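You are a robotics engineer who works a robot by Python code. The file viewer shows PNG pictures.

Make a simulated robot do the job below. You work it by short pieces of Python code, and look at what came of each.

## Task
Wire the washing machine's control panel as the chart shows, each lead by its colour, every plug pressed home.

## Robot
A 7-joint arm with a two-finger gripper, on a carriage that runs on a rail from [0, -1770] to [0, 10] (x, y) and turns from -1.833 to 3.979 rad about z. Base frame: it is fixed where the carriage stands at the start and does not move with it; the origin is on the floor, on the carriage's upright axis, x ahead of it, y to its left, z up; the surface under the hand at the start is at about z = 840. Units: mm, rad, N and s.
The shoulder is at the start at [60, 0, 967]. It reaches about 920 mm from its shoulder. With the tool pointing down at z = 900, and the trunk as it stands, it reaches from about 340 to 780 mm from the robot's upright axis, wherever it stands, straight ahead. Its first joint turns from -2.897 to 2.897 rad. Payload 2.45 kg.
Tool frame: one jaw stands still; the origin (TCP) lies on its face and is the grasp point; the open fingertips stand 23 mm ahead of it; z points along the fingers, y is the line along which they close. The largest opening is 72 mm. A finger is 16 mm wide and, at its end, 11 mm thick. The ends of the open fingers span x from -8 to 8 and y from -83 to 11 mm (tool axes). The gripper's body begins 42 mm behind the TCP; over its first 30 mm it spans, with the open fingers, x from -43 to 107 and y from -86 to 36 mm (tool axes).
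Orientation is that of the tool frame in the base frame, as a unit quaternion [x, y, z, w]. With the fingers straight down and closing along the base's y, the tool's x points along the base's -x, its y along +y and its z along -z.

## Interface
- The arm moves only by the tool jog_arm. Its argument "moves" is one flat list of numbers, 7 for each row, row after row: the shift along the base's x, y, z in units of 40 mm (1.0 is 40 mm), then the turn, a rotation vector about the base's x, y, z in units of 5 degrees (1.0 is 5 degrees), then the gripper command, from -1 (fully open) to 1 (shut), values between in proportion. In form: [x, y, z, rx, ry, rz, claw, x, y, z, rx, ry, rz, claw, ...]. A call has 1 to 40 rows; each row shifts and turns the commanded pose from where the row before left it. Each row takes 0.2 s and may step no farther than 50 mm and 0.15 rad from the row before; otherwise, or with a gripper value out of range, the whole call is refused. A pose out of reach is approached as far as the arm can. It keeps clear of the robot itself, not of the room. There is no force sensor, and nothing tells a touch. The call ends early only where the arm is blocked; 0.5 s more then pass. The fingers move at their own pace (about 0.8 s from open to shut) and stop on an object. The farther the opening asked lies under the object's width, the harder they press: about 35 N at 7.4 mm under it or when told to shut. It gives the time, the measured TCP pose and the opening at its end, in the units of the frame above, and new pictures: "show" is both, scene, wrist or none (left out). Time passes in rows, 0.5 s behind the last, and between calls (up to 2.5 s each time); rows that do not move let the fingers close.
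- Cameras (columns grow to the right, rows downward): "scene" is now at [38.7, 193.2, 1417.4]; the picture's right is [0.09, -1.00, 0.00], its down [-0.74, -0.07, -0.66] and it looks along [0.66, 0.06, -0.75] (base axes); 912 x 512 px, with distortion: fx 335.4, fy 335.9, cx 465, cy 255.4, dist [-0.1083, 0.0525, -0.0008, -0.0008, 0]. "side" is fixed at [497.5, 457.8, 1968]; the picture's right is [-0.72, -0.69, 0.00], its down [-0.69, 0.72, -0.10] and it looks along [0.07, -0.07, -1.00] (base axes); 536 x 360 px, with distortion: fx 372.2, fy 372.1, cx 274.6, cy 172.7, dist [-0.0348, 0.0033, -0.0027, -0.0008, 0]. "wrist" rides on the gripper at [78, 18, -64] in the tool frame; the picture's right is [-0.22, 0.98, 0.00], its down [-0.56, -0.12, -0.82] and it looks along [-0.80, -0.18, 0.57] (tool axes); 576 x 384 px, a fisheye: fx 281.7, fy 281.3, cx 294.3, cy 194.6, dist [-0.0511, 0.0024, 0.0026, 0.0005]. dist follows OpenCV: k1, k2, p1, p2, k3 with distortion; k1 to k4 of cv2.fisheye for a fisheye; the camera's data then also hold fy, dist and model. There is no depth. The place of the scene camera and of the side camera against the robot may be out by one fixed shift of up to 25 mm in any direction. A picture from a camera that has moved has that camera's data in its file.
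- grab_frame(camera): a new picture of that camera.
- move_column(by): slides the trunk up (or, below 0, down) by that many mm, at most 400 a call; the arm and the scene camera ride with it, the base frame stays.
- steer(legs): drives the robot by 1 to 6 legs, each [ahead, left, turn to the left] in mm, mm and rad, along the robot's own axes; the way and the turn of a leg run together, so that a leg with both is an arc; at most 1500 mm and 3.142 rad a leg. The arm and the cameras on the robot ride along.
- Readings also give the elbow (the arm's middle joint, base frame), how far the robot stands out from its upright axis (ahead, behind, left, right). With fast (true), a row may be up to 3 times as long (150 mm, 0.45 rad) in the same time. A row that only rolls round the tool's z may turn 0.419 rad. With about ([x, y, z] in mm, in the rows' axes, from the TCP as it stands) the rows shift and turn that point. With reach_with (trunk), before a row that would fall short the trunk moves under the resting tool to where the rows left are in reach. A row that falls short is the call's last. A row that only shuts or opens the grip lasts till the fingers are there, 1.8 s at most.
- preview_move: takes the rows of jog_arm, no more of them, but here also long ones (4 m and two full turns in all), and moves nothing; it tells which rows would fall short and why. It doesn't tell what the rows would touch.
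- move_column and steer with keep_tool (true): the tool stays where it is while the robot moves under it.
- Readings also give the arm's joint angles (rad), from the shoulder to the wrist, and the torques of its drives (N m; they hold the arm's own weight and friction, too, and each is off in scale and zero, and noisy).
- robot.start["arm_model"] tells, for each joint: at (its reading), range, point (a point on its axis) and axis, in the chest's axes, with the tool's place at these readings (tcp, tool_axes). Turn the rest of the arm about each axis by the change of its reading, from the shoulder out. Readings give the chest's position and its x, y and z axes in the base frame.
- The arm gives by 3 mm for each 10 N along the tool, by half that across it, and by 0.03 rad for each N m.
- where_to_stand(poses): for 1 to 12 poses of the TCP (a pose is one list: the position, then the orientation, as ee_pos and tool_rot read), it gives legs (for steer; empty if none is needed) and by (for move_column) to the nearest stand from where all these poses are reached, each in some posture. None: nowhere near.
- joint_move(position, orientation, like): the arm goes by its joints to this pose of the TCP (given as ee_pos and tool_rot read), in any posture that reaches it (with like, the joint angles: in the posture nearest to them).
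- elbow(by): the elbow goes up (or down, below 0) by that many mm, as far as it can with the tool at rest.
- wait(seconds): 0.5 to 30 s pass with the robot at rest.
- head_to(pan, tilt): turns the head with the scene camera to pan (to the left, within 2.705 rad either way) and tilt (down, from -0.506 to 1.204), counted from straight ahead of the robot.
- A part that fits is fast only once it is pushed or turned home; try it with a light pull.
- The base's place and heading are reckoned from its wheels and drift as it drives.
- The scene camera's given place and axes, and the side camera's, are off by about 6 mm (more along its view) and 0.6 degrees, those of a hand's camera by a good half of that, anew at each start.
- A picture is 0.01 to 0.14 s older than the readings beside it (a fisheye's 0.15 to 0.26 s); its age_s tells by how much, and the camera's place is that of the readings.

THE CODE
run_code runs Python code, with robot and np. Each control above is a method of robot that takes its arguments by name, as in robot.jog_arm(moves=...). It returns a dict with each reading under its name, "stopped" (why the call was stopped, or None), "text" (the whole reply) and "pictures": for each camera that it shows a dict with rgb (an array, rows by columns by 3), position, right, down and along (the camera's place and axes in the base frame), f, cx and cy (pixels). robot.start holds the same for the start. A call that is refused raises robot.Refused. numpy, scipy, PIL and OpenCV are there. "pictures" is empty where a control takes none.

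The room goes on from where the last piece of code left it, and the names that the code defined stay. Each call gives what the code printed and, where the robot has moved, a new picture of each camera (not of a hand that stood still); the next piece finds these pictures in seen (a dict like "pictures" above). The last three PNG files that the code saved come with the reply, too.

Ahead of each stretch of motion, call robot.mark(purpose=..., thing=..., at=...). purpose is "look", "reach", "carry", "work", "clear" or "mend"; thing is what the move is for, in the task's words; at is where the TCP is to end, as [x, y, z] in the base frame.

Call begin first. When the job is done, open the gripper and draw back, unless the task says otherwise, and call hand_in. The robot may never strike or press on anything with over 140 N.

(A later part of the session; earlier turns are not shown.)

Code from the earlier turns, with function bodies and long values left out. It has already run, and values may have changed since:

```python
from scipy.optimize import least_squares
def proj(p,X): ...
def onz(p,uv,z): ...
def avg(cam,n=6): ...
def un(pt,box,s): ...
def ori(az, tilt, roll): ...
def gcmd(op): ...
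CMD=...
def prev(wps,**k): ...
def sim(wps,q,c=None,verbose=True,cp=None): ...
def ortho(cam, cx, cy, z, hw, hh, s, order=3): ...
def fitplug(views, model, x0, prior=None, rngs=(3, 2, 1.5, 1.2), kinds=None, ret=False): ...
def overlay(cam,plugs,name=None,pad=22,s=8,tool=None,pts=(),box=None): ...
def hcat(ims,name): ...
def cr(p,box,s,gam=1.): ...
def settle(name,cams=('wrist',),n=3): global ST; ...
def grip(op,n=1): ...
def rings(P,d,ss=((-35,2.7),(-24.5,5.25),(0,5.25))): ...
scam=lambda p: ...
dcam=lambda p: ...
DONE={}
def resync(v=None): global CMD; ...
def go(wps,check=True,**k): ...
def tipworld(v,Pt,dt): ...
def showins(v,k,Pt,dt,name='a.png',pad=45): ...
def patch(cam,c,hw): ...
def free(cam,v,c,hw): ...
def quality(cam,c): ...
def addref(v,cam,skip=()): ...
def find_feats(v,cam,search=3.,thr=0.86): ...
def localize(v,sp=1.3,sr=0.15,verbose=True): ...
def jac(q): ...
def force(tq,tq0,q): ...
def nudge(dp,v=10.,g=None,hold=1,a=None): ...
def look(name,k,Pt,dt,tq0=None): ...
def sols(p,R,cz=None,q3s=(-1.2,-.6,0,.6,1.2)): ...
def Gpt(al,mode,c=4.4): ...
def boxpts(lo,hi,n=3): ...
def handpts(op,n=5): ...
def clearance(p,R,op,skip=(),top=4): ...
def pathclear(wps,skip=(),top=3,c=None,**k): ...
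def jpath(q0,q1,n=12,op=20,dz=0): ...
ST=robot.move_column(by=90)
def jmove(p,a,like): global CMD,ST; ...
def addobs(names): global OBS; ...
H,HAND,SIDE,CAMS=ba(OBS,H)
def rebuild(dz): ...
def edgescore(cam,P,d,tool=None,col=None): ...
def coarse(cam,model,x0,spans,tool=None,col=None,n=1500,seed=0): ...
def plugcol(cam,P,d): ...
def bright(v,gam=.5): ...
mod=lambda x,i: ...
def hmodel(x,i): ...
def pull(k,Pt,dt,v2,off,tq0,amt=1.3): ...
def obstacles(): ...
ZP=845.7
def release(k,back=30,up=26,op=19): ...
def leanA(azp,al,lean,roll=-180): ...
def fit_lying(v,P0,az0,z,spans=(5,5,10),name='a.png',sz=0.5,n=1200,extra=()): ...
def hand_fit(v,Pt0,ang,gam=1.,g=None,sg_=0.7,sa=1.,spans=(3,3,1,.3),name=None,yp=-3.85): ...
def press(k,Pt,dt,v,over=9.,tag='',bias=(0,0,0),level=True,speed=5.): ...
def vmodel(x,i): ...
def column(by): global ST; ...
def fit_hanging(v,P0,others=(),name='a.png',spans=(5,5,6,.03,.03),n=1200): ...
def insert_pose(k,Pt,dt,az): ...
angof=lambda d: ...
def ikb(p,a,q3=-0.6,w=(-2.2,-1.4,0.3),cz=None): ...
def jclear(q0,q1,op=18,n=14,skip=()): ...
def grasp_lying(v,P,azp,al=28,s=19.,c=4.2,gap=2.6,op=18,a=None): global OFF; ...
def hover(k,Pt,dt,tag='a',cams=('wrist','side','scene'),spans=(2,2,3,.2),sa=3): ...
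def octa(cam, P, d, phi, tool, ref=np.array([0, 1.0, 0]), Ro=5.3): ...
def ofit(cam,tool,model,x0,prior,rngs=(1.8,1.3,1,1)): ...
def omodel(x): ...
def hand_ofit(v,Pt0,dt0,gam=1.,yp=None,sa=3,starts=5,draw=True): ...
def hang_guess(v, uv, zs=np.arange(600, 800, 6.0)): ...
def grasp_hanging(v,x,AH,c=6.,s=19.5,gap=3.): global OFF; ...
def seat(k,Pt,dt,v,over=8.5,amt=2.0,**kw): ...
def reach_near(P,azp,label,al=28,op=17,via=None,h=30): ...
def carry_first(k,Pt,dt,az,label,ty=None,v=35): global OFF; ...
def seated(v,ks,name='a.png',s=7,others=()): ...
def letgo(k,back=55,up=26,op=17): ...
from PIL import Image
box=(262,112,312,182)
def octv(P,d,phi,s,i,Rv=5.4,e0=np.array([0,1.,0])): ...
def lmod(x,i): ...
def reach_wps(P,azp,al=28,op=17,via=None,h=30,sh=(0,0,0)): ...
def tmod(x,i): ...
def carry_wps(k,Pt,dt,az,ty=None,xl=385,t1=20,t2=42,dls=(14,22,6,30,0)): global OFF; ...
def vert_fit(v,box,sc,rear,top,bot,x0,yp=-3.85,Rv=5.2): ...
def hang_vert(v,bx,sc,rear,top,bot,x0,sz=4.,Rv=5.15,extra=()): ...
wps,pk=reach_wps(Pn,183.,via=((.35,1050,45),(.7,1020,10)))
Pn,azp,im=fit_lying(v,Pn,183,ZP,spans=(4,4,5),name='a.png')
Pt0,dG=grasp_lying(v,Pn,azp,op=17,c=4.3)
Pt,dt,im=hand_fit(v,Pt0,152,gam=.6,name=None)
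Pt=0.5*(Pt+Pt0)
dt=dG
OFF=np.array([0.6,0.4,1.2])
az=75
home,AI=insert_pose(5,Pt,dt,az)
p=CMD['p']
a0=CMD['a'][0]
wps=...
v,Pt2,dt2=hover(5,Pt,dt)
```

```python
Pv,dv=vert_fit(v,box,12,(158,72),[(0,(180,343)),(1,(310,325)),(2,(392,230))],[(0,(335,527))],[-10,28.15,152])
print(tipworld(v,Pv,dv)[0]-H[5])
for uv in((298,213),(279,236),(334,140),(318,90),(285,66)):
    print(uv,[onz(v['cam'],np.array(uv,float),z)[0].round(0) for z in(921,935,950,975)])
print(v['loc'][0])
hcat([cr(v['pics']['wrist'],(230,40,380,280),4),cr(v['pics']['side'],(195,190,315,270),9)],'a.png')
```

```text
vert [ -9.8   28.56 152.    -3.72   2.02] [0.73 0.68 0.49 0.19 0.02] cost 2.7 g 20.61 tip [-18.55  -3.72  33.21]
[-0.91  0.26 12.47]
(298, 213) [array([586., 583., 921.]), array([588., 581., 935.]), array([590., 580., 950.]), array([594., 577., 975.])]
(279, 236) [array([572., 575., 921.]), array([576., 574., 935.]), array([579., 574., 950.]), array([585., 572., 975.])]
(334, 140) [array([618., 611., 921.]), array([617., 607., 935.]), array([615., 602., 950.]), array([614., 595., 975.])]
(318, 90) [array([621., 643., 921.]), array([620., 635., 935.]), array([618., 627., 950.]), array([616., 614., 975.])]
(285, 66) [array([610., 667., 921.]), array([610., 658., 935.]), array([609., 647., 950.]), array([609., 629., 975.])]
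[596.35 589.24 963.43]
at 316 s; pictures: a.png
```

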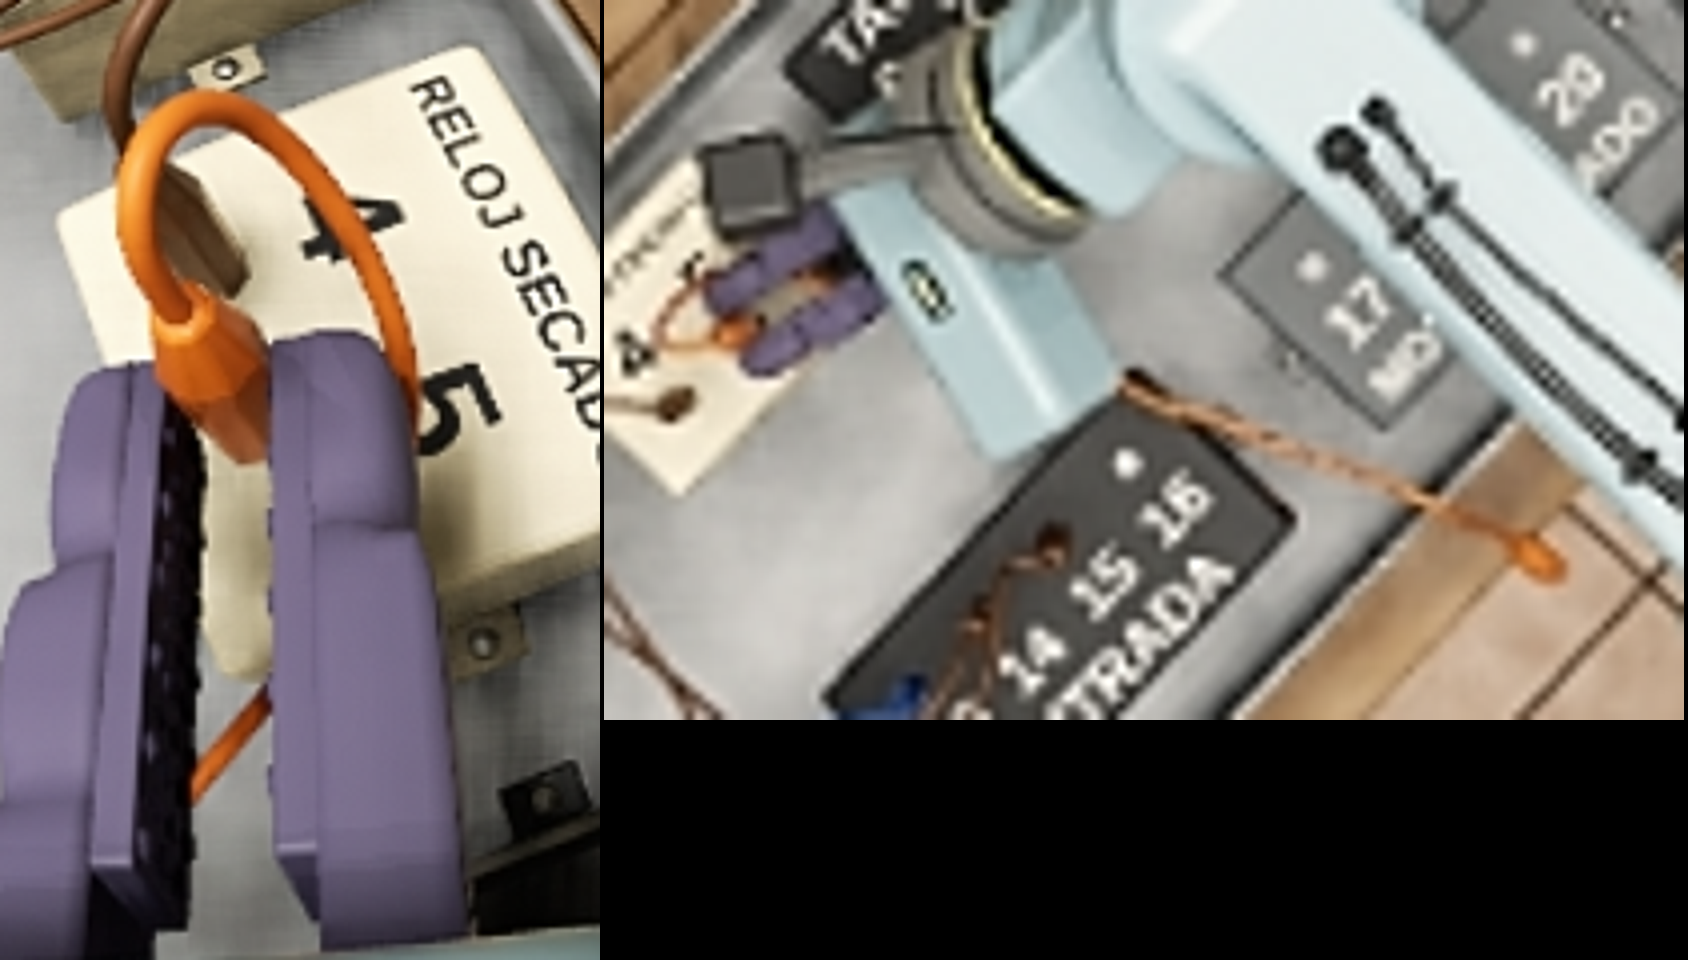

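```python
Pt=0.7*Pv+0.3*Pt; dt=dv
ok=seat(5,Pt,dt,v); print(ok)
```

```text
i5_p nf 13 tip-hole [  0.22   0.18 -10.62] axis [0.14 0.75] true-cmd [-0.74  0.01  9.16] F [-0.22  0.71 13.01] [  1.02 -19.75  -4.67  -0.88] op 8.7
   lag [ 0.13 -0.23  7.6 ]
in hand [ -9.1   26.15 153.62  -3.2 ] [0.68 0.74 0.51 0.23] rms 0.33 g 18.82 shoulder beyond pad 2.4
i5_q nf 13 tip-hole [  0.19   0.06 -10.54] axis [-0.37 -0.49] true-cmd [-0.55  0.81  0.1 ] F [-4.64 -3.1  -2.65] [  1.21 -31.18  -9.28  -3.08] op 8.7
   lag [ 0.31  0.57 -1.46]
True
at 320 s; pictures: scene, wrist, side, a.png
```

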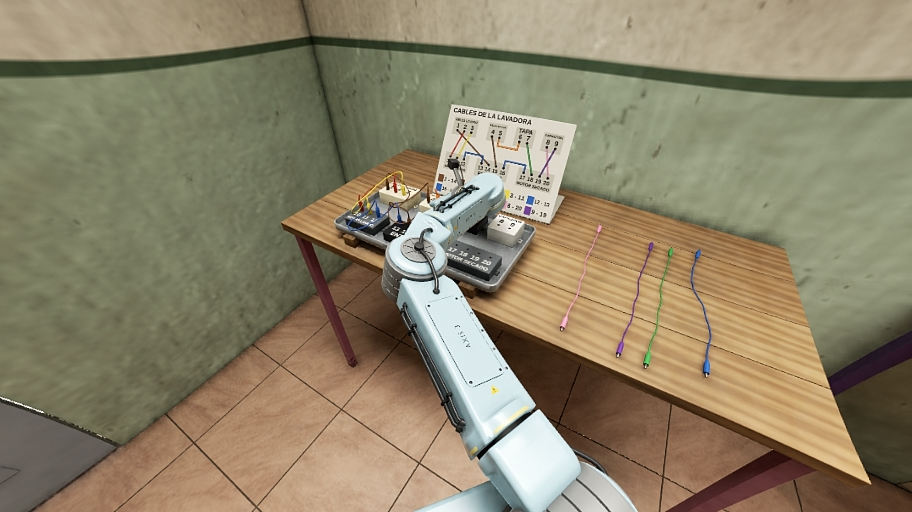

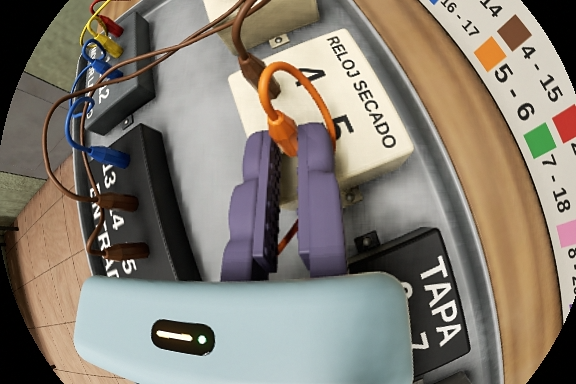

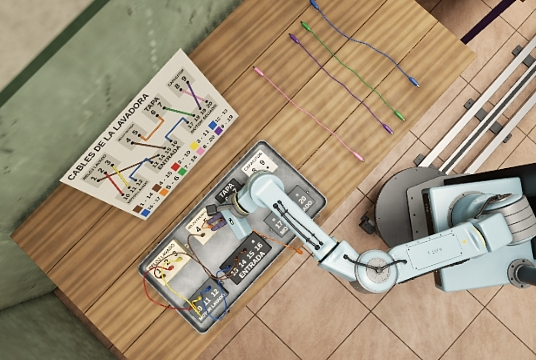

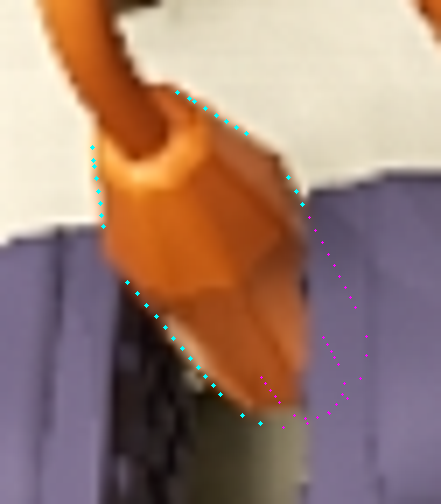

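```python
DONE[5]='orange'; v=letgo(5,back=50,up=36,op=16); seated(v,[5,4])
sc=avg('scene',4)
hcat([cr(sc,(370,190,490,330),6),ortho(dcam(v['pics']['side']),480,560,880,130,160,2.6)],'c.png')
```

```text
opening 16.1 None
t 322.1 n 4 pos [587.5 539.6 976.8] err [-0.64 -0.09  1.58] rot err [-0.18  0.   -0.17] op 16.1 q [-0.31  1.29 -1.4   1.39 -0.27 -1.72 -1.1 ] chestz 984.4
feats 24 holes [7, 16] rms 0.16 true [587.72 540.54 978.09] +- [0.1  0.13 0.1 ] true-cmd [-0.42  0.85  2.87] [-0.17 -0.08 -0.05] true-read [0.22 1.24 0.89]
5 orange shoulder above block 0.63 +- 0.47 tilt [-1.   1.4] rms 0.21
4 brown shoulder above block 0.84 +- 0.44 tilt [2.3 3.2] rms 0.30
at 323 s; pictures: scene, wrist, side, a.png, c.png
```

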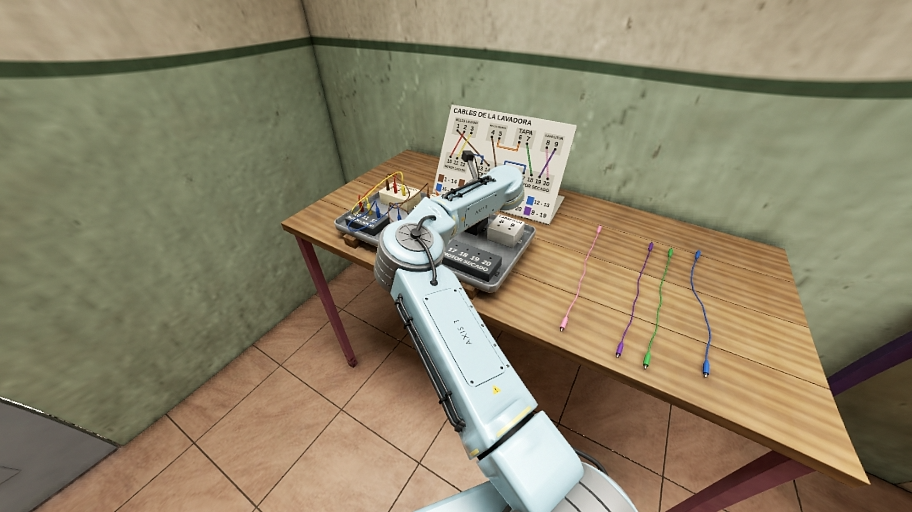

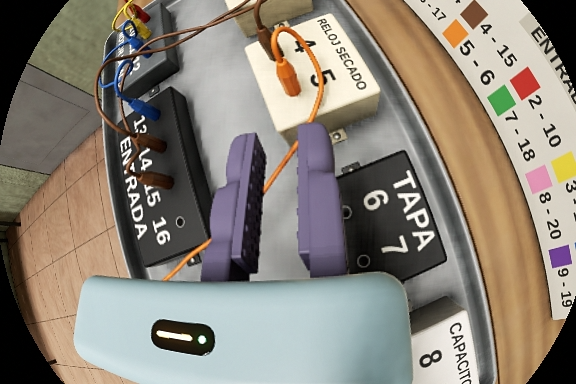

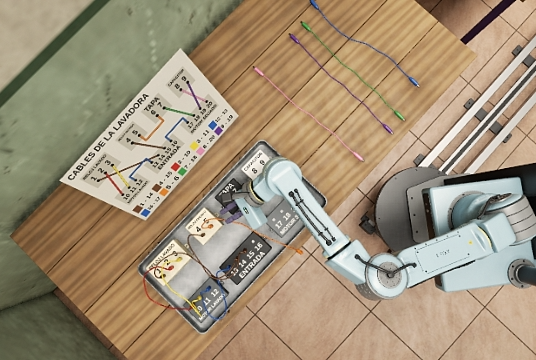

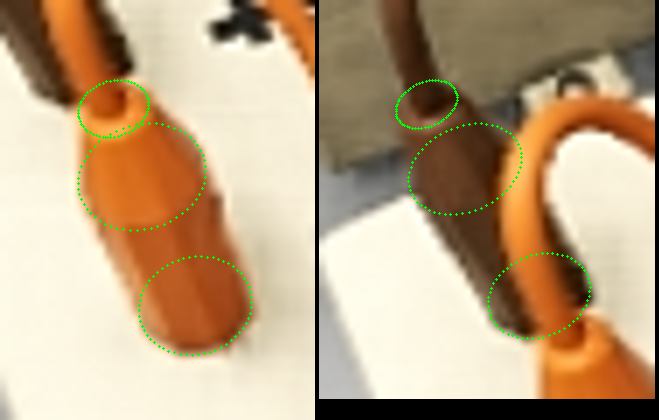

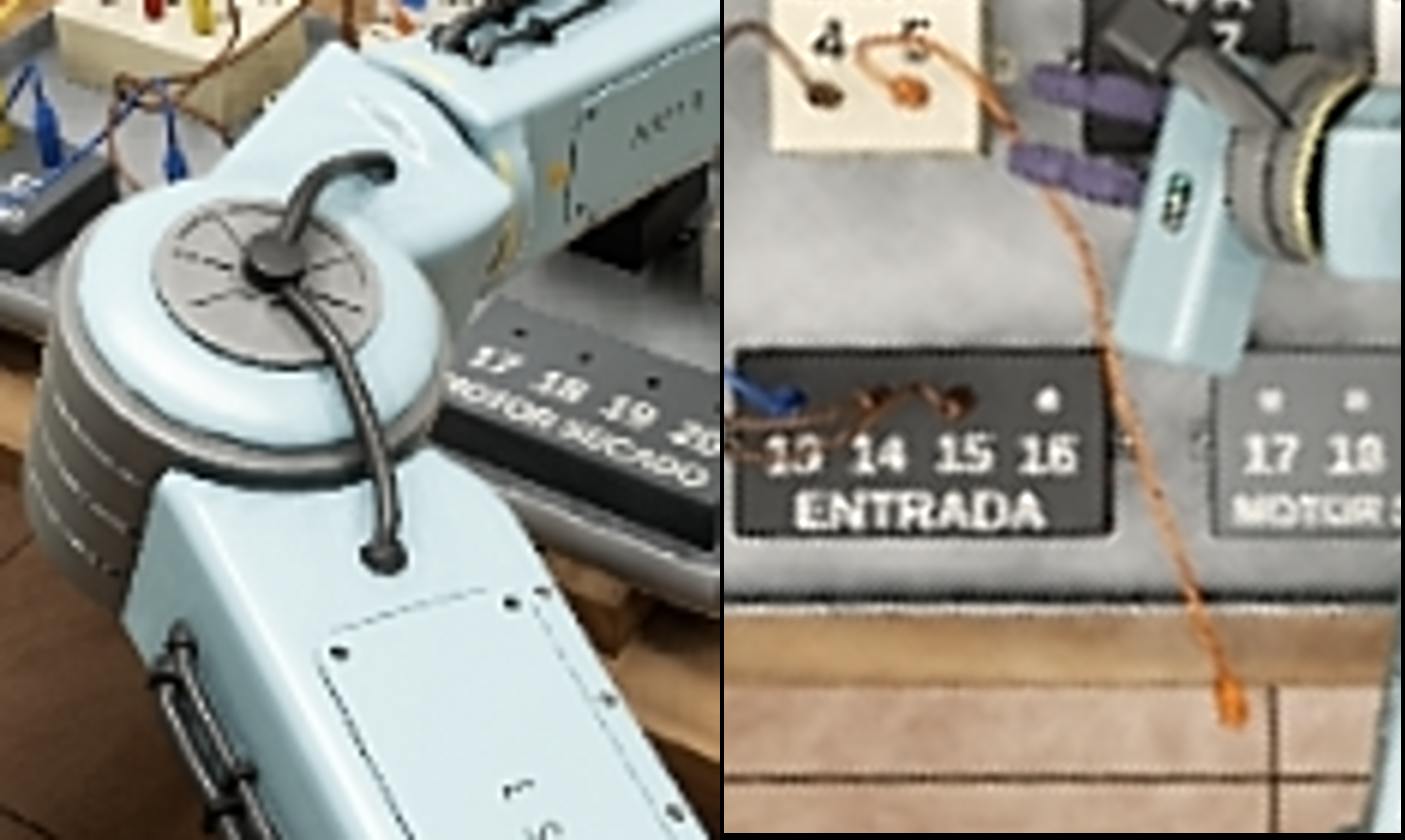

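```python
g24=gcmd(24)
wps=[([570,510,1030],(68,60,-180),g24),([440,455,1020],(40,56,-180),g24),([325,470,950],(22,52,-180),g24),([305,478,885],(15,50,-180),g24)]
ext=[([348,486,850],(15,48,-180),g24),([348,486,825],(15,55,-180),g24)]
print(prev(wps+ext),pathclear(wps)); q=sim(wps+ext,ST['joint angles'])
```

```text
(14, 'every row is in reach') [(54.6, 'fix', 'table'), (54.9, 'mov', 'plug5'), (55.8, 'fix', 'plug5')]
[570, 510, 1030] (68, 60, -180) [-0.39  1.2  -1.48  1.53 -0.38 -1.69 -1.04] err 0.0 step 0.08
[440, 455, 1020] (40, 56, -180) [-0.87  1.26 -1.73  2.09 -0.62 -1.34 -0.91] err 0.0 step 0.16
[325, 470, 950] (22, 52, -180) [-1.24  1.4  -1.68  2.22 -0.98 -0.93 -0.49] err 0.0 step 0.14
[305, 478, 885] (15, 50, -180) [-1.28  1.46 -1.54  2.19 -1.08 -0.76 -0.28] err 0.0 step 0.11
[348, 486, 850] (15, 48, -180) [-1.15  1.49 -1.47  2.1  -0.99 -0.78 -0.34] err 0.0 step 0.07
[348, 486, 825] (15, 55, -180) [-1.19  1.63 -1.45  2.12 -0.81 -0.72 -0.39] err 0.0 step 0.18
at 323 s; pictures: scene, wrist, side
```

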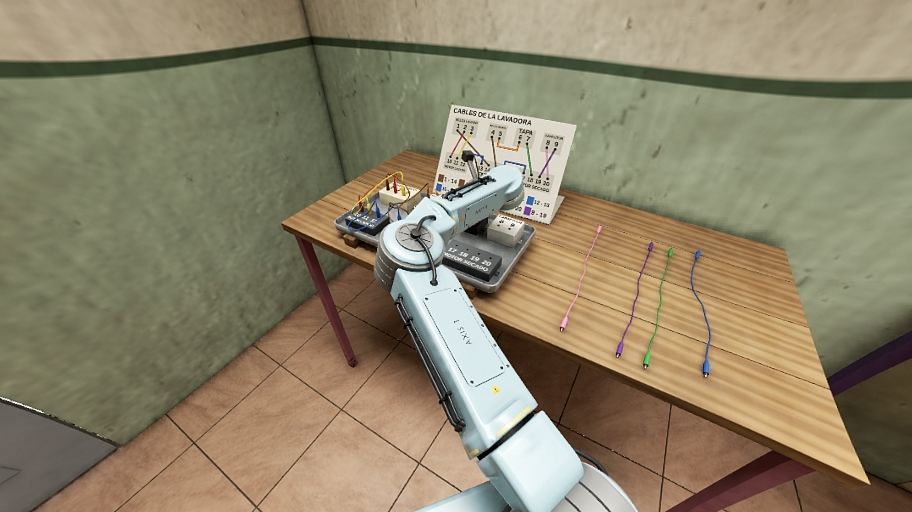

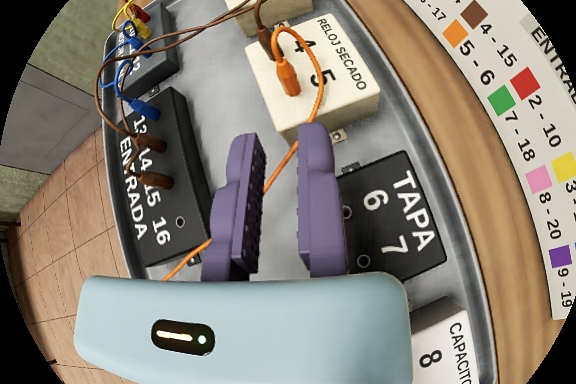

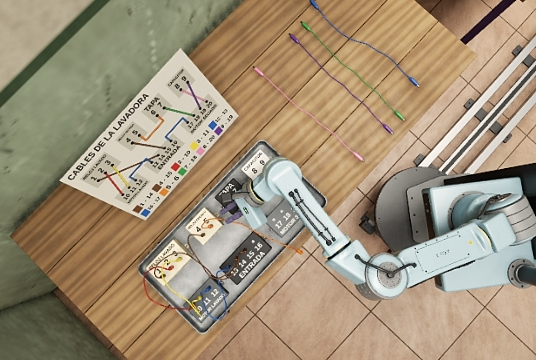

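```python
robot.mark(purpose="reach",thing="free plug of the orange lead 5-6",at=[348.,486.,845.])
go(wps[:3],v=42); va=settle('h6a',('wrist','scene','side')); localize(va)
hcat([cr(va['pics']['wrist'],(200,0,400,200),4.5),cr(va['pics']['scene'],(390,230,480,320),8)],'a.png')
```

```text
t 324.9 n 10 pos [325.9 470.3 950.1] err [0.9 0.3 0.1] rot err [ 0.08 -0.07 -0.03] op 24.0 q [-1.22  1.51 -1.77  2.21 -0.93 -1.08 -0.38] chestz 984.6
feats 5 holes [] rms 0.05 true [326.57 471.75 951.76] +- [0.55 0.37 0.71] true-cmd [1.57 1.75 1.76] [0.13 0.07 0.11] true-read [0.77 1.05 0.16]
at 325 s; pictures: scene, wrist, side, a.png
```

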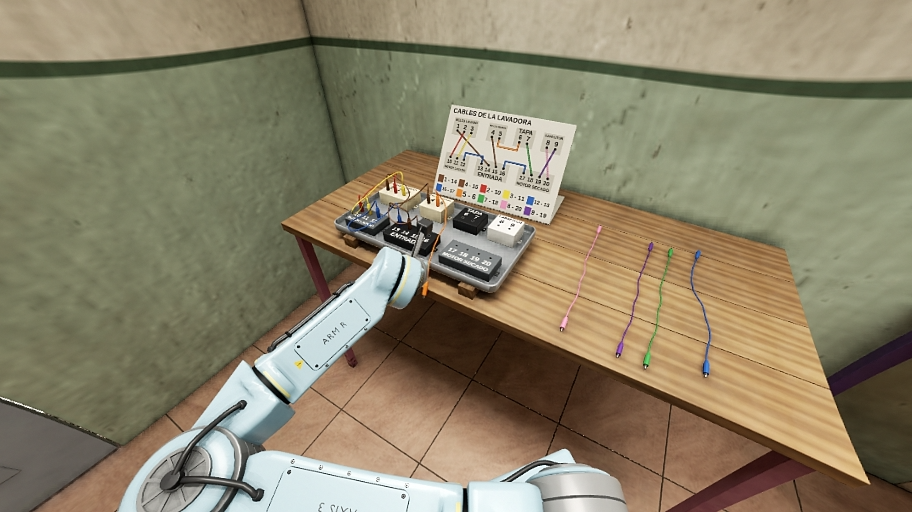

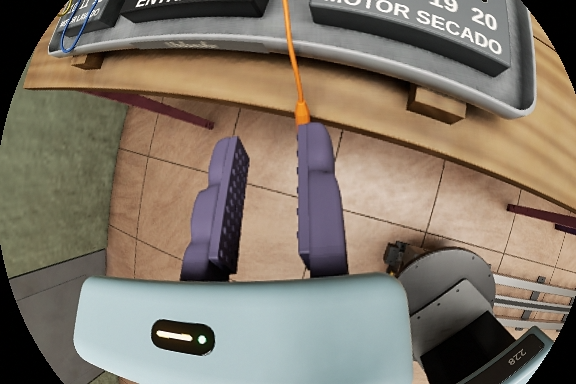

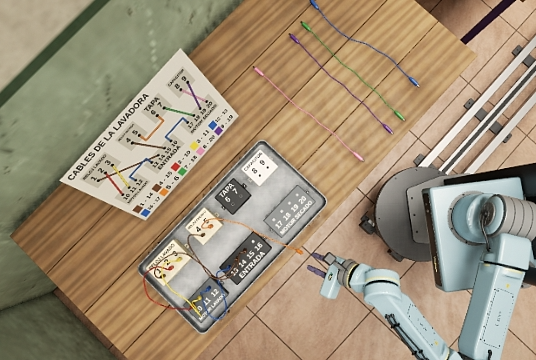

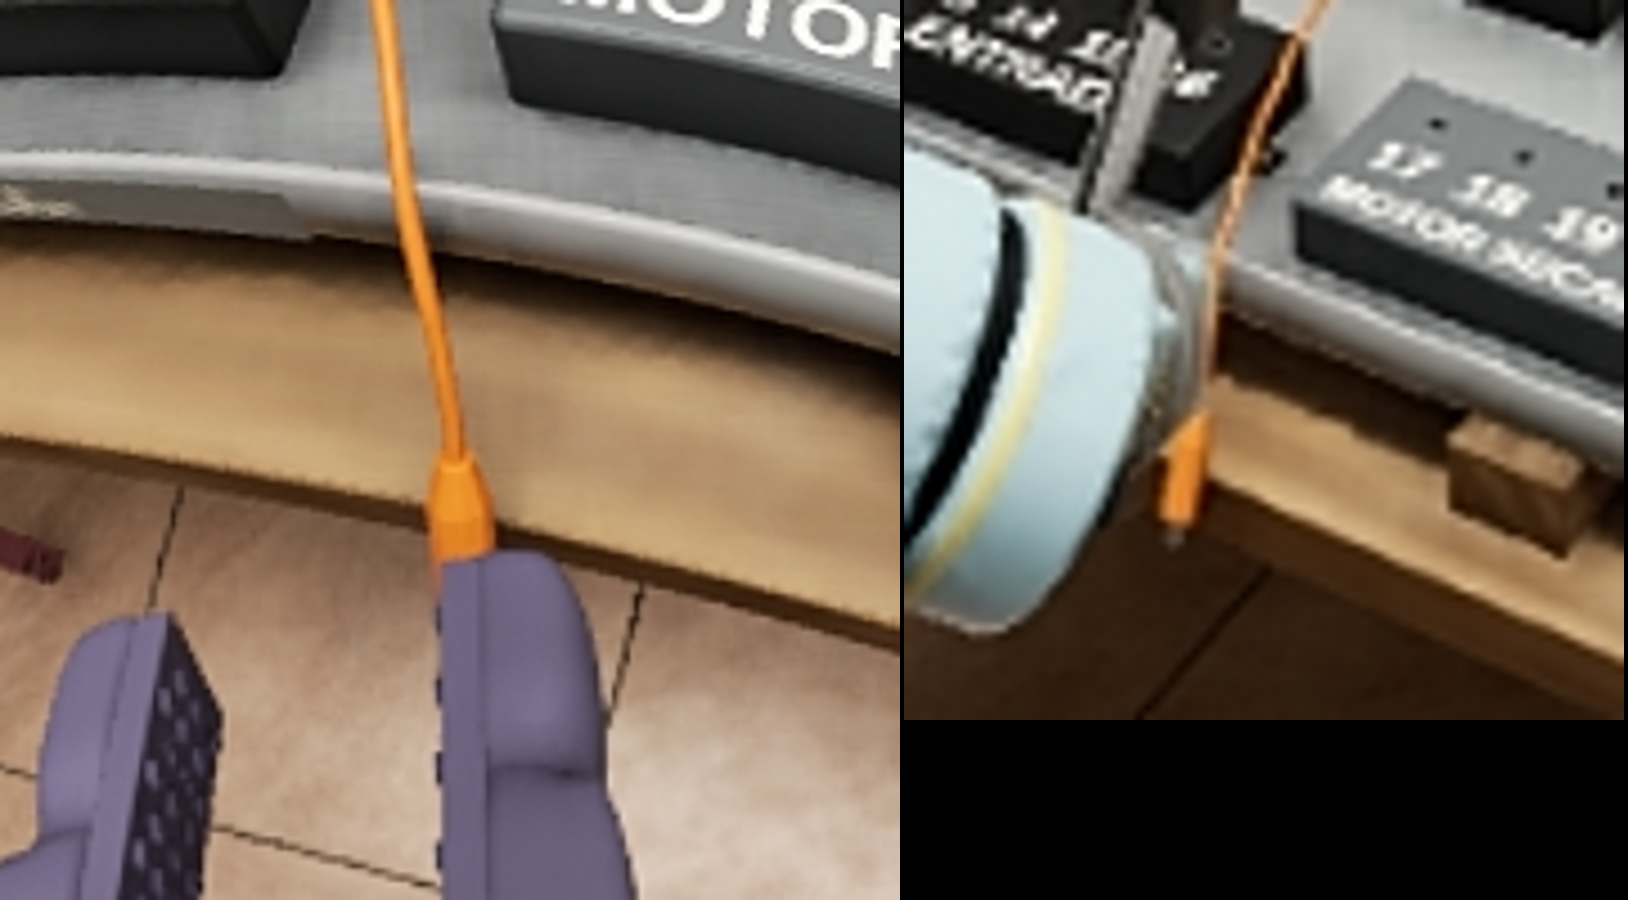

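```python
cS=scam(va['pics']['scene']); cD=dcam(va['pics']['side'])
ur=np.ravel(un((455,457),(200,0,400,200),4.5)); sr=np.ravel(un((296,412),(390,230,480,320),8)); ss=np.ravel(un((273,518),(390,230,480,320),8))
def f(z):
    P,d,_=vmodel(z,0); rr=P-34.3*d
    return np.r_[(proj(va['cam'],rr[None])[0]-ur)/.5,(proj(cS,rr[None])[0]-sr)/1.,(proj(cS,P[None])[0]-ss-(proj(cS,rr[None])[0]-sr))/.4,(z[3]+.3)/.3,(z[4]+.1)/.1]
s=least_squares(f,[358,492,835,-.3,-.1]); x=s.x; print(x,s.cost)
V=[(va['cam'],(*va['loc'],va['op'])),(cS,None),(cD,None)]
try:
    xj,sg,e=fitplug(V,vmodel,x,rngs=(1.5,1.2,1)); print(xj,sg,e)
except Exception as ex: print('err',ex); xj=x
ims=[]
for c,t in V:
    P,d,_=vmodel(xj,0); ims.append(overlay(c,[],pts=rings(P,d,((-34.3,2.9),(-24.5,5.2),(0,5.2),(9.9,2))),pad=12,s=9))
hcat(ims,'a.png')
```

```text
[359.4  496.86 827.8   -0.63  -0.06] 0.7103623903039837
[358.67 496.12 829.39  -0.65  -0.08] [0.3  0.24 0.49 0.02 0.01] 0.2309567926729777
at 325 s; pictures: a.png
```

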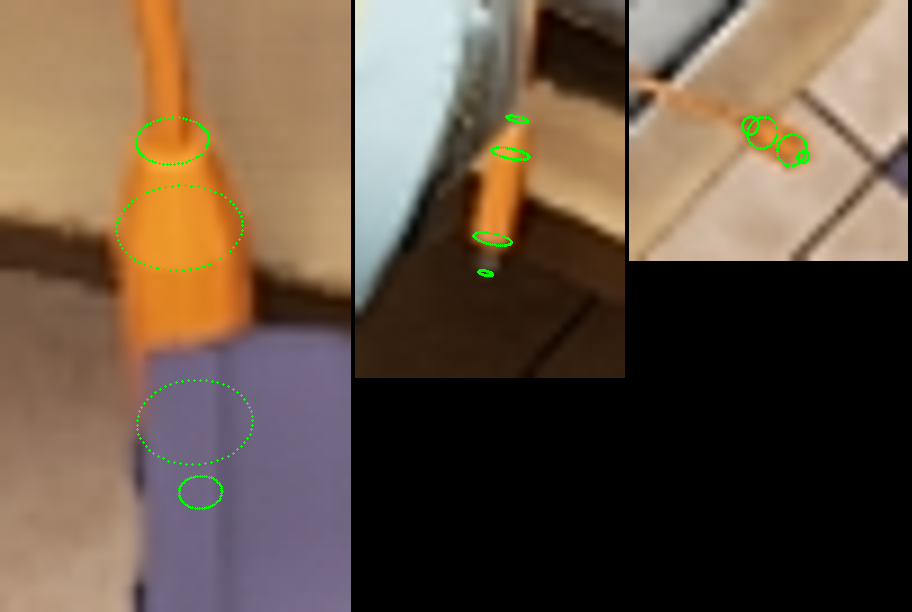

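```python
def free_pose(x,ang=148,s=20.5,c=5.,gap=2.8):
    P,d,_=vmodel(x,0); az=np.degrees(np.arctan2(-d[1],-d[0])); inc=np.degrees(np.arccos(-d[2])); a=(az,ang-90-inc,-180); R=ori(*a)
    G,dG=Gpt(180-ang,'A',c); pk=P-s*d-R@(G+[0,-gap,0]); n=R@np.array([dG[2],0,-dG[0]]); return pk,a,n,G+s*dG,dG
pk,a,n,Pt0,dG=free_pose(xj); print(pk,a,n,clearance(pk,ori(*a),18))
OFF=np.array([1.5,1.5,1.5]); g20=gcmd(20)
wps=[(pk-45*n+[0,0,18]-OFF,(a[0]+4,a[1]+8,-180),g20),(pk-28*n-OFF,a,g20)]
print(prev(wps+[(pk,a,g20)]),pathclear(wps))
go(wps,v=30); vb=settle('h6b',('wrist',)); localize(vb)
V=[(w['cam'],(*w['loc'],w['op'])) for w in(vb,)]
x1,s_=coarse(vb['cam'],vmodel,xj,(3,3,3,.05,.05),V[0][1],n=1200)
x1,sg,e=fitplug(V,vmodel,x1,prior=lambda x:np.r_[(x[:3]-xj[:3])/2,(x[3:]-xj[3:])/.06],rngs=(2,1.5,1,1)); print(x1,sg,e)
overlay(vb['cam'],[vmodel(x1,0)[:2]],'a.png',pad=20,tool=V[0][1],s=8);
```

```text
[358.08 489.29 861.33] (np.float64(7.1453292975205045), np.float64(24.6729735723276), -180) [ 0.83  0.1  -0.55] [(2.0, 'fix', 'table'), (3.0, 'mov', 'table'), (31.7, 'fix', 'floor'), (33.7, 'fix', 'rimF')]
(6, 'every row is in reach') [(25.7, 'fix', 'table'), (28.6, 'mov', 'table'), (51.3, 'fix', 'rimF')]
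t 327.2 n 6 pos [333.5 484.1 876.1] err [ 0.13 -0.78  0.89] rot err [ 0.05 -0.08  0.14] op 20.2 q [-1.06  1.37 -1.55  1.95 -1.34 -1.24  0.19] chestz 985.0
feats 0 holes [] rms 0.00 true [334.   484.78 876.68] +- [1.3 1.3 1.3] true-cmd [ 0.63 -0.1   1.46] [ 0.04 -0.05  0.08] true-read [0.5  0.78 0.58]
[358.81 493.93 833.28  -0.6   -0.08] [0.2  0.12 0.78 0.01 0.01] 0.2508624294821557
at 328 s; pictures: scene, wrist, side, a.png
```

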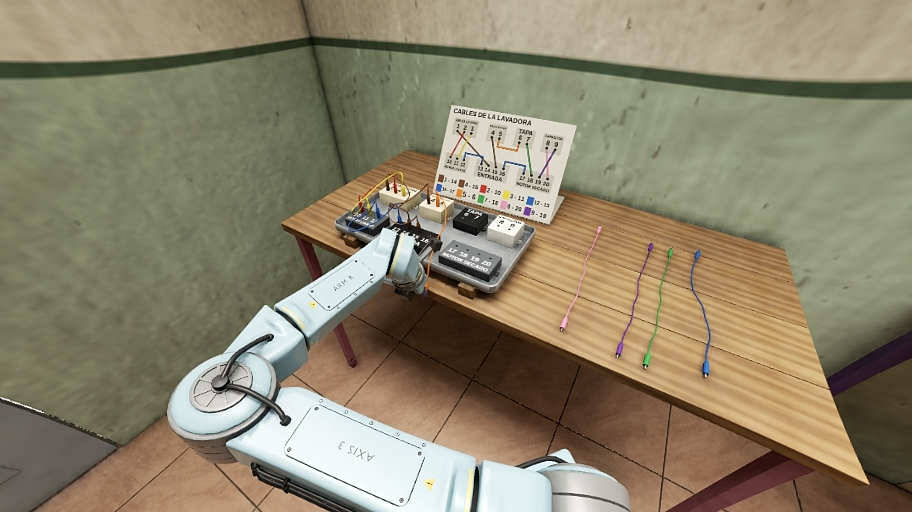

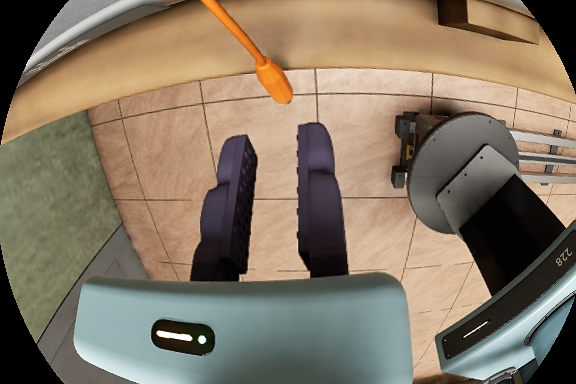

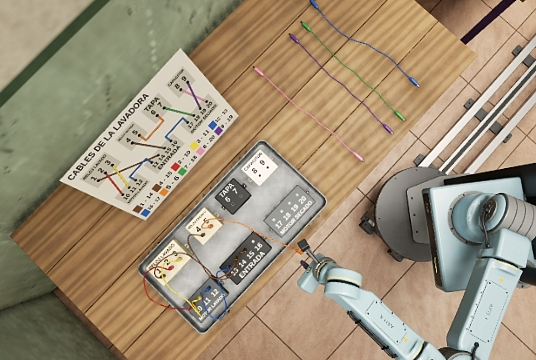

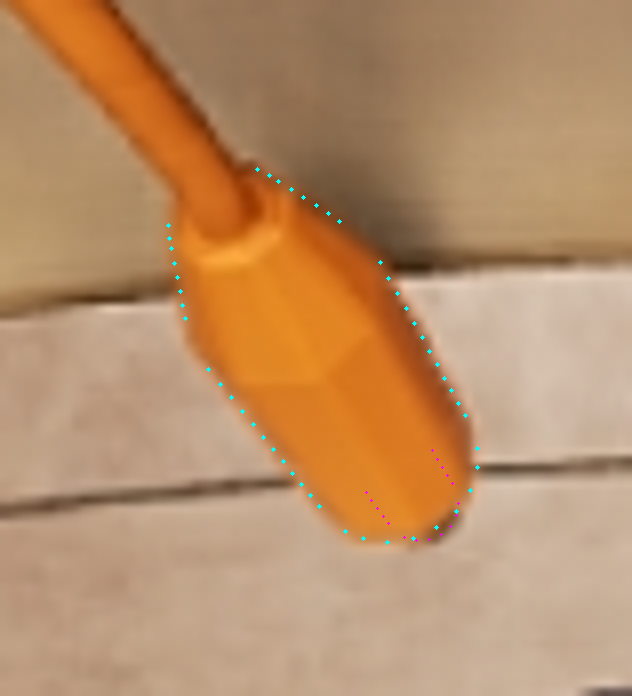

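```python
im=vb['pics']['wrist']['rgb'].astype(float)
E=[]
for u in (235,245,295,305):
    col=im[55:85,u-1:u+2].mean((1,2)); j=np.argmin(col); E.append(onz(vb['cam'],np.array([u,55+j-.5]),840.8)[0])
E=np.array(E); print(E); xe=E[:,0].mean()
def dist_edge(x):
    P,d,_=vmodel(x,0); n=np.array([-d[2],d[0]]); n/=np.linalg.norm(n); return (np.array([xe,840.8])-P[[0,2]])@n
x2,sg,e=fitplug(V,vmodel,x1,prior=lambda x:np.r_[(dist_edge(x)-5.1)/.25,(x[2]-830)/2,(x[3:]-xj[3:])/.06],rngs=(1.5,1,1)); print(x2,sg,e,dist_edge(x1),dist_edge(x2))
pk,a,n,Pt0,dG=free_pose(x2,c=5.2); OFF=vb['loc'][0]-CMD['p']; print(pk,a,clearance(pk,ori(*a),18))
```

```text
[[371.3  514.18 840.8 ]
 [371.66 509.31 840.8 ]
 [371.94 486.41 840.8 ]
 [371.69 482.   840.8 ]]
[358.76 493.94 833.11  -0.6   -0.08] [0.2  0.12 0.79 0.01 0.01] 0.4645861767276096 7.149522391808775 7.07743900087151
[357.32 486.97 864.88] (np.float64(8.014891387141464), np.float64(26.731283181567907), -180) [(4.0, 'fix', 'table'), (6.9, 'mov', 'table'), (31.8, 'fix', 'floor'), (32.5, 'fix', 'rimF')]
at 328 s; pictures: none, as the robot has not moved
```

```python
x3=x1.copy(); x3[:3]=onz(vb['cam'],proj(vb['cam'],x1[None,:3])[0],831.5)[0]; x3[3]=-0.61
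pk,a,n,Pt0,dG=free_pose(x3,s=19.8,c=5.7); print(x3,pk,a,clearance(pk,ori(*a),18))
go([(pk-7*n-OFF,a,gcmd(18)),(pk-OFF,a,gcmd(18))],v=12,hold=1); grip(0)
v=settle('g6',('wrist',)); print(Pt0)
Pt,dt,im=hand_fit(v,Pt0,148,sa=3,name=None); hcat([im,cr(v['pics']['wrist'],box,12,.9)],'a.png')
```

```text
[358.51 494.19 831.5   -0.61  -0.08] [357.28 487.26 862.42] (np.float64(7.73612075261593), np.float64(26.383427668634802), -180) [(2.3, 'fix', 'table'), (4.6, 'mov', 'table'), (31.9, 'fix', 'floor'), (33.5, 'fix', 'rimF')]
t 328.8 n 5 pos [356.5 486.5 862.6] err [-0.15 -0.86  1.64] rot err [-0.07  0.2   0.02] op 17.8 q [-1.    1.42 -1.54  1.92 -1.29 -1.22  0.14] chestz 984.8
opening 8.8 None
[-11.81  -3.9   28.66]
in hand [-12.05  28.42 148.43  -3.66] [0.81 0.79 0.44 0.27] rms 0.25 g 17.72 shoulder beyond pad 6.3
at 330 s; pictures: scene, wrist, side, a.png
```

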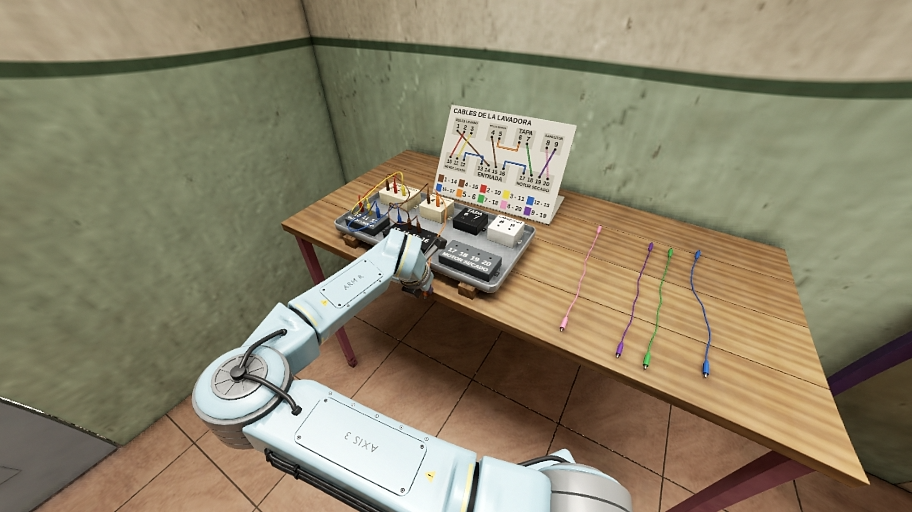

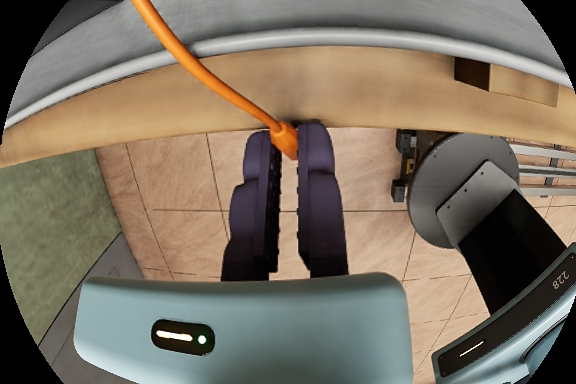

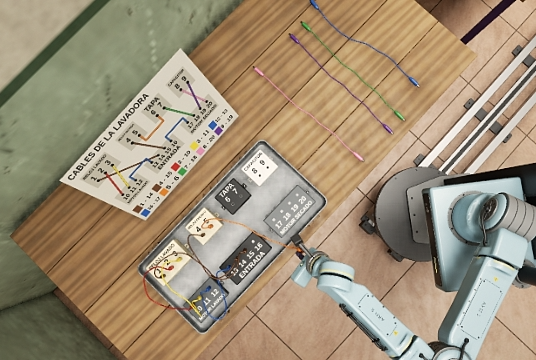

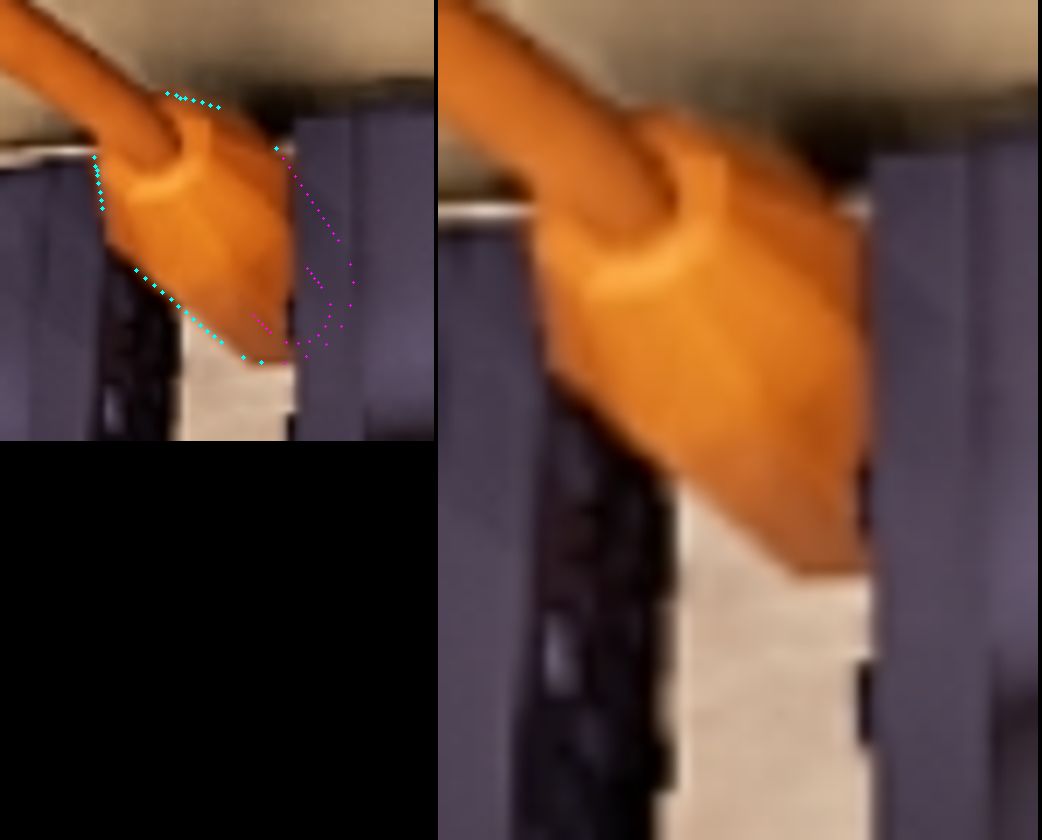

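```python
Pt=0.5*(Pt+Pt0); dt=hmodel([0,0,148.3,0],0)[1]
OFF=np.array([0.3,0.6,1.4]); az=50; home,AI=insert_pose(6,Pt,dt,az); print(home,AI,clearance(home,ori(*AI),9,top=5))
p=CMD['p']; a0=CMD['a']
w1=[(p+[0,0,50],(a0[0]+3,a0[1]+4,-180),1),([385,490,1020],(24,44,-180),1),([520,515,1150],(40,54,-180),1),([655,555,1120],(48,57,-180),1)]
w2=[([640,545,1030],(50,58,-180),1),(home+[12,10,45],AI,1),(home+[0,0,23]-OFF,AI,1)]
print(prev(w1+w2+[(home-[0,0,9],AI,1)],v=40),pathclear(w1+w2,top=5))
for w_ in w1+w2:
    rr=np.array(w_[0])+ori(*w_[1])@(Pt-35*dt); print(np.linalg.norm(rr-H[5]-[0,0,35]))
robot.mark(purpose="carry",thing="orange lead 5-6, second plug to socket 6",at=[float(a) for a in home])
go(w1,v=36)
v=settle('c6',('wrist','side','scene'),n=2)
hcat([cr(v['pics']['scene'],(370,110,530,270),5),ortho(dcam(v['pics']['side']),570,580,915,170,160,2.4)],'a.png')
```

```text
[590.65 510.66 932.02] (50, np.float64(58.30000000000001), -180) [(6.3, 'fix', 'blk6'), (6.3, 'mov', 'blk6'), (22.4, 'box', 'blk8'), (24.5, 'body', 'blk8'), (32.3, 'box', 'blk17')]
(20, 'every row is in reach') [(13.9, 'fix', 'table'), (15.1, 'mov', 'table'), (26.0, 'fix', 'rimF'), (29.3, 'fix', 'blk6'), (29.3, 'mov', 'blk6')]
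254.65107895263765
236.31096479204322
229.62474387139937
191.0933133062876
110.27106667647692
80.95621709588396
84.13606378205783
t 333.8 n 16 pos [ 655.8  555.8 1121.2] err [0.8 0.8 1.2] rot err [ 0.12 -0.12  0.11] op 8.8 q [-0.22  1.17 -1.53  0.95 -0.89 -1.21 -0.52] chestz 985.1
at 334 s; pictures: scene, wrist, side, a.png
```

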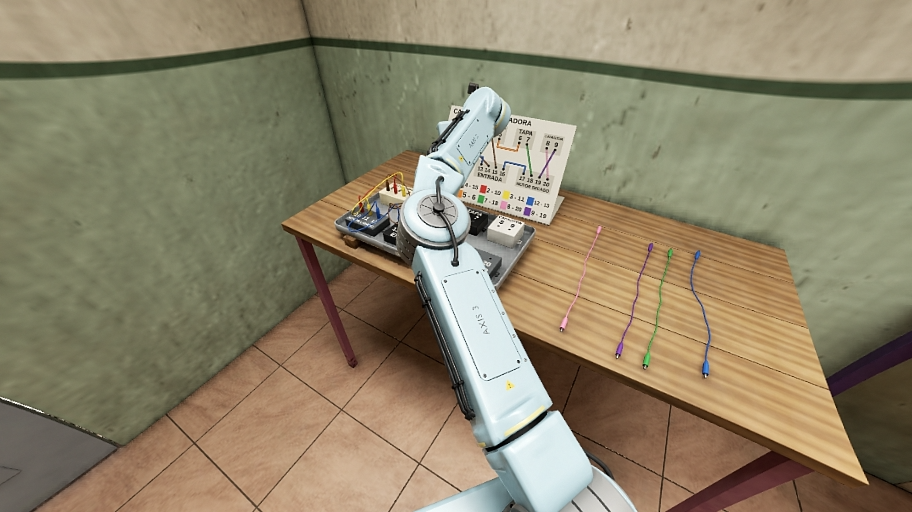

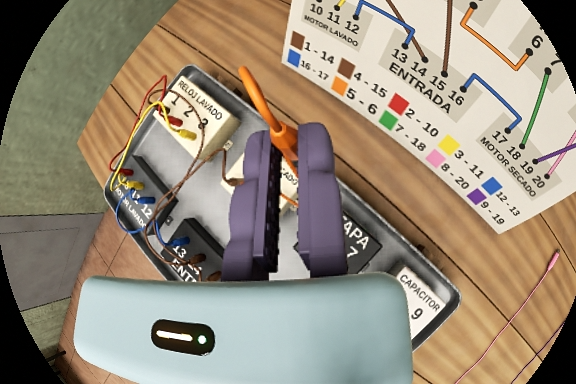

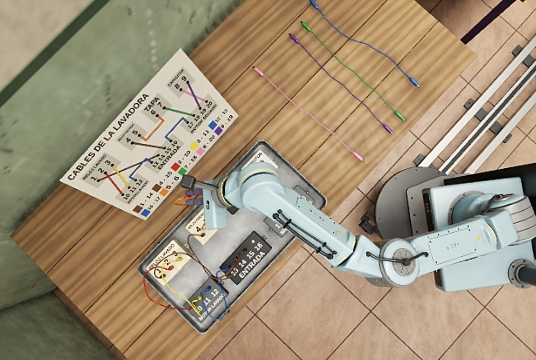

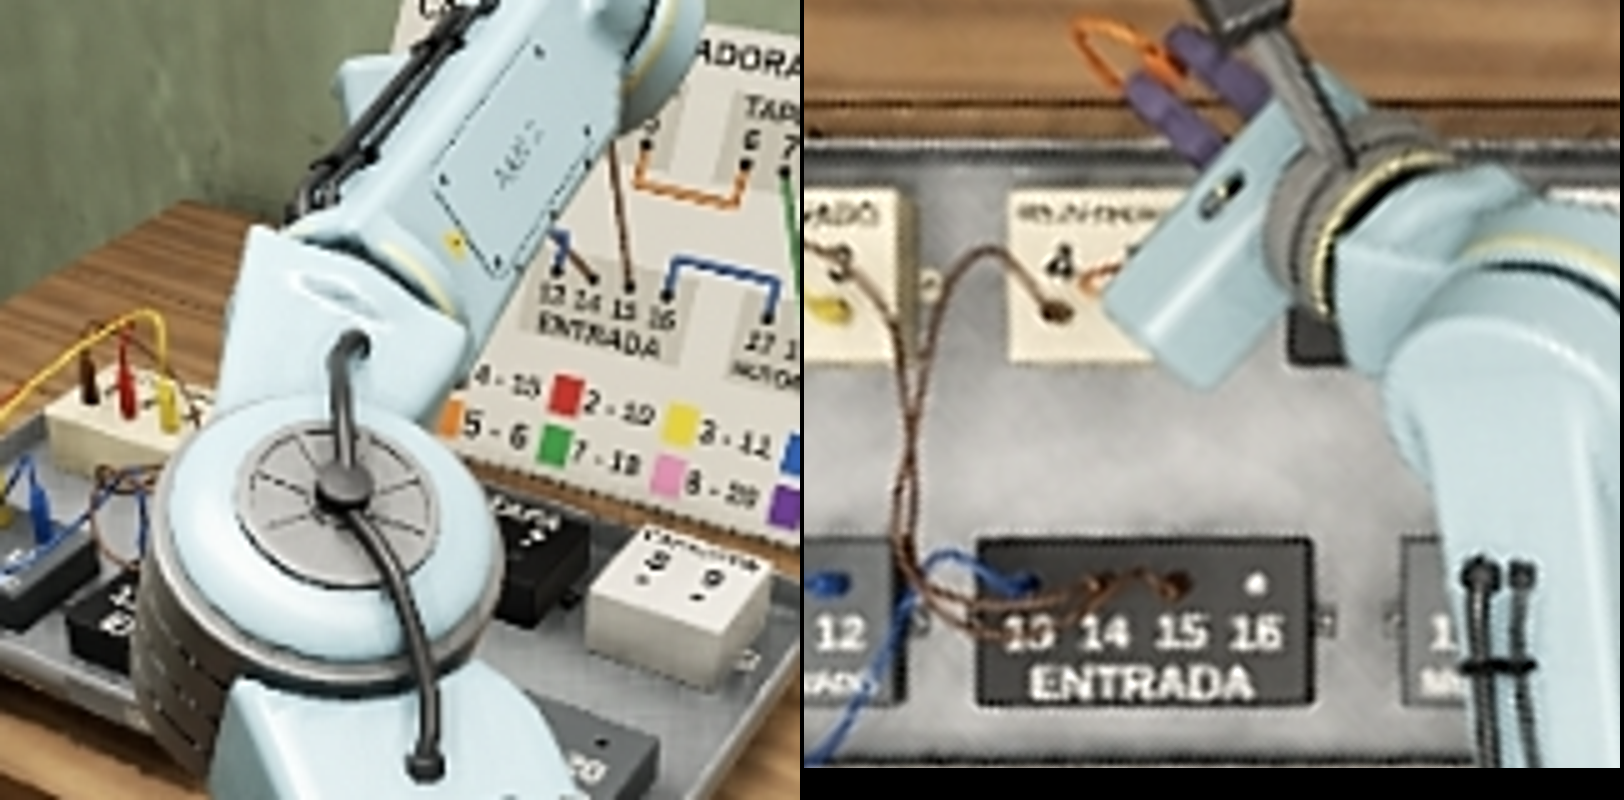

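```python
go(w2,v=26)
v,Pt2,dt2=hover(6,Pt,dt)
Image.fromarray(cr(v['pics']['wrist'],box,12,.9)).save('b.png')
print(tipworld(v,Pt,dt)[0]-H[6])
```

```text
t 336.5 n 9 pos [590.5 509.6 954.3] err [ 0.15 -0.46  0.68] rot err [-0.18 -0.18 -0.  ] op 8.8 q [-0.46  1.3  -1.43  1.59 -0.46 -1.28 -1.09] chestz 985.0
feats 23 holes [8, 9, 16] rms 0.17 true [590.61 510.92 955.82] +- [0.06 0.08 0.07] true-cmd [0.26 0.86 2.2 ] [-0.17 -0.26 -0.02] true-read [-0.09  1.02  1.32]
in hand [-11.04  26.94 148.97  -3.17] [0.89 0.86 0.41 0.3 ] rms 0.24 g 17.12 shoulder beyond pad 4.6
tip-hole [-0.06 -1.01 15.5 ] axis deg [-0.17 -0.68]
[ 0.13  0.15 13.89]
at 337 s; pictures: scene, wrist, side, a.png, b.png
```

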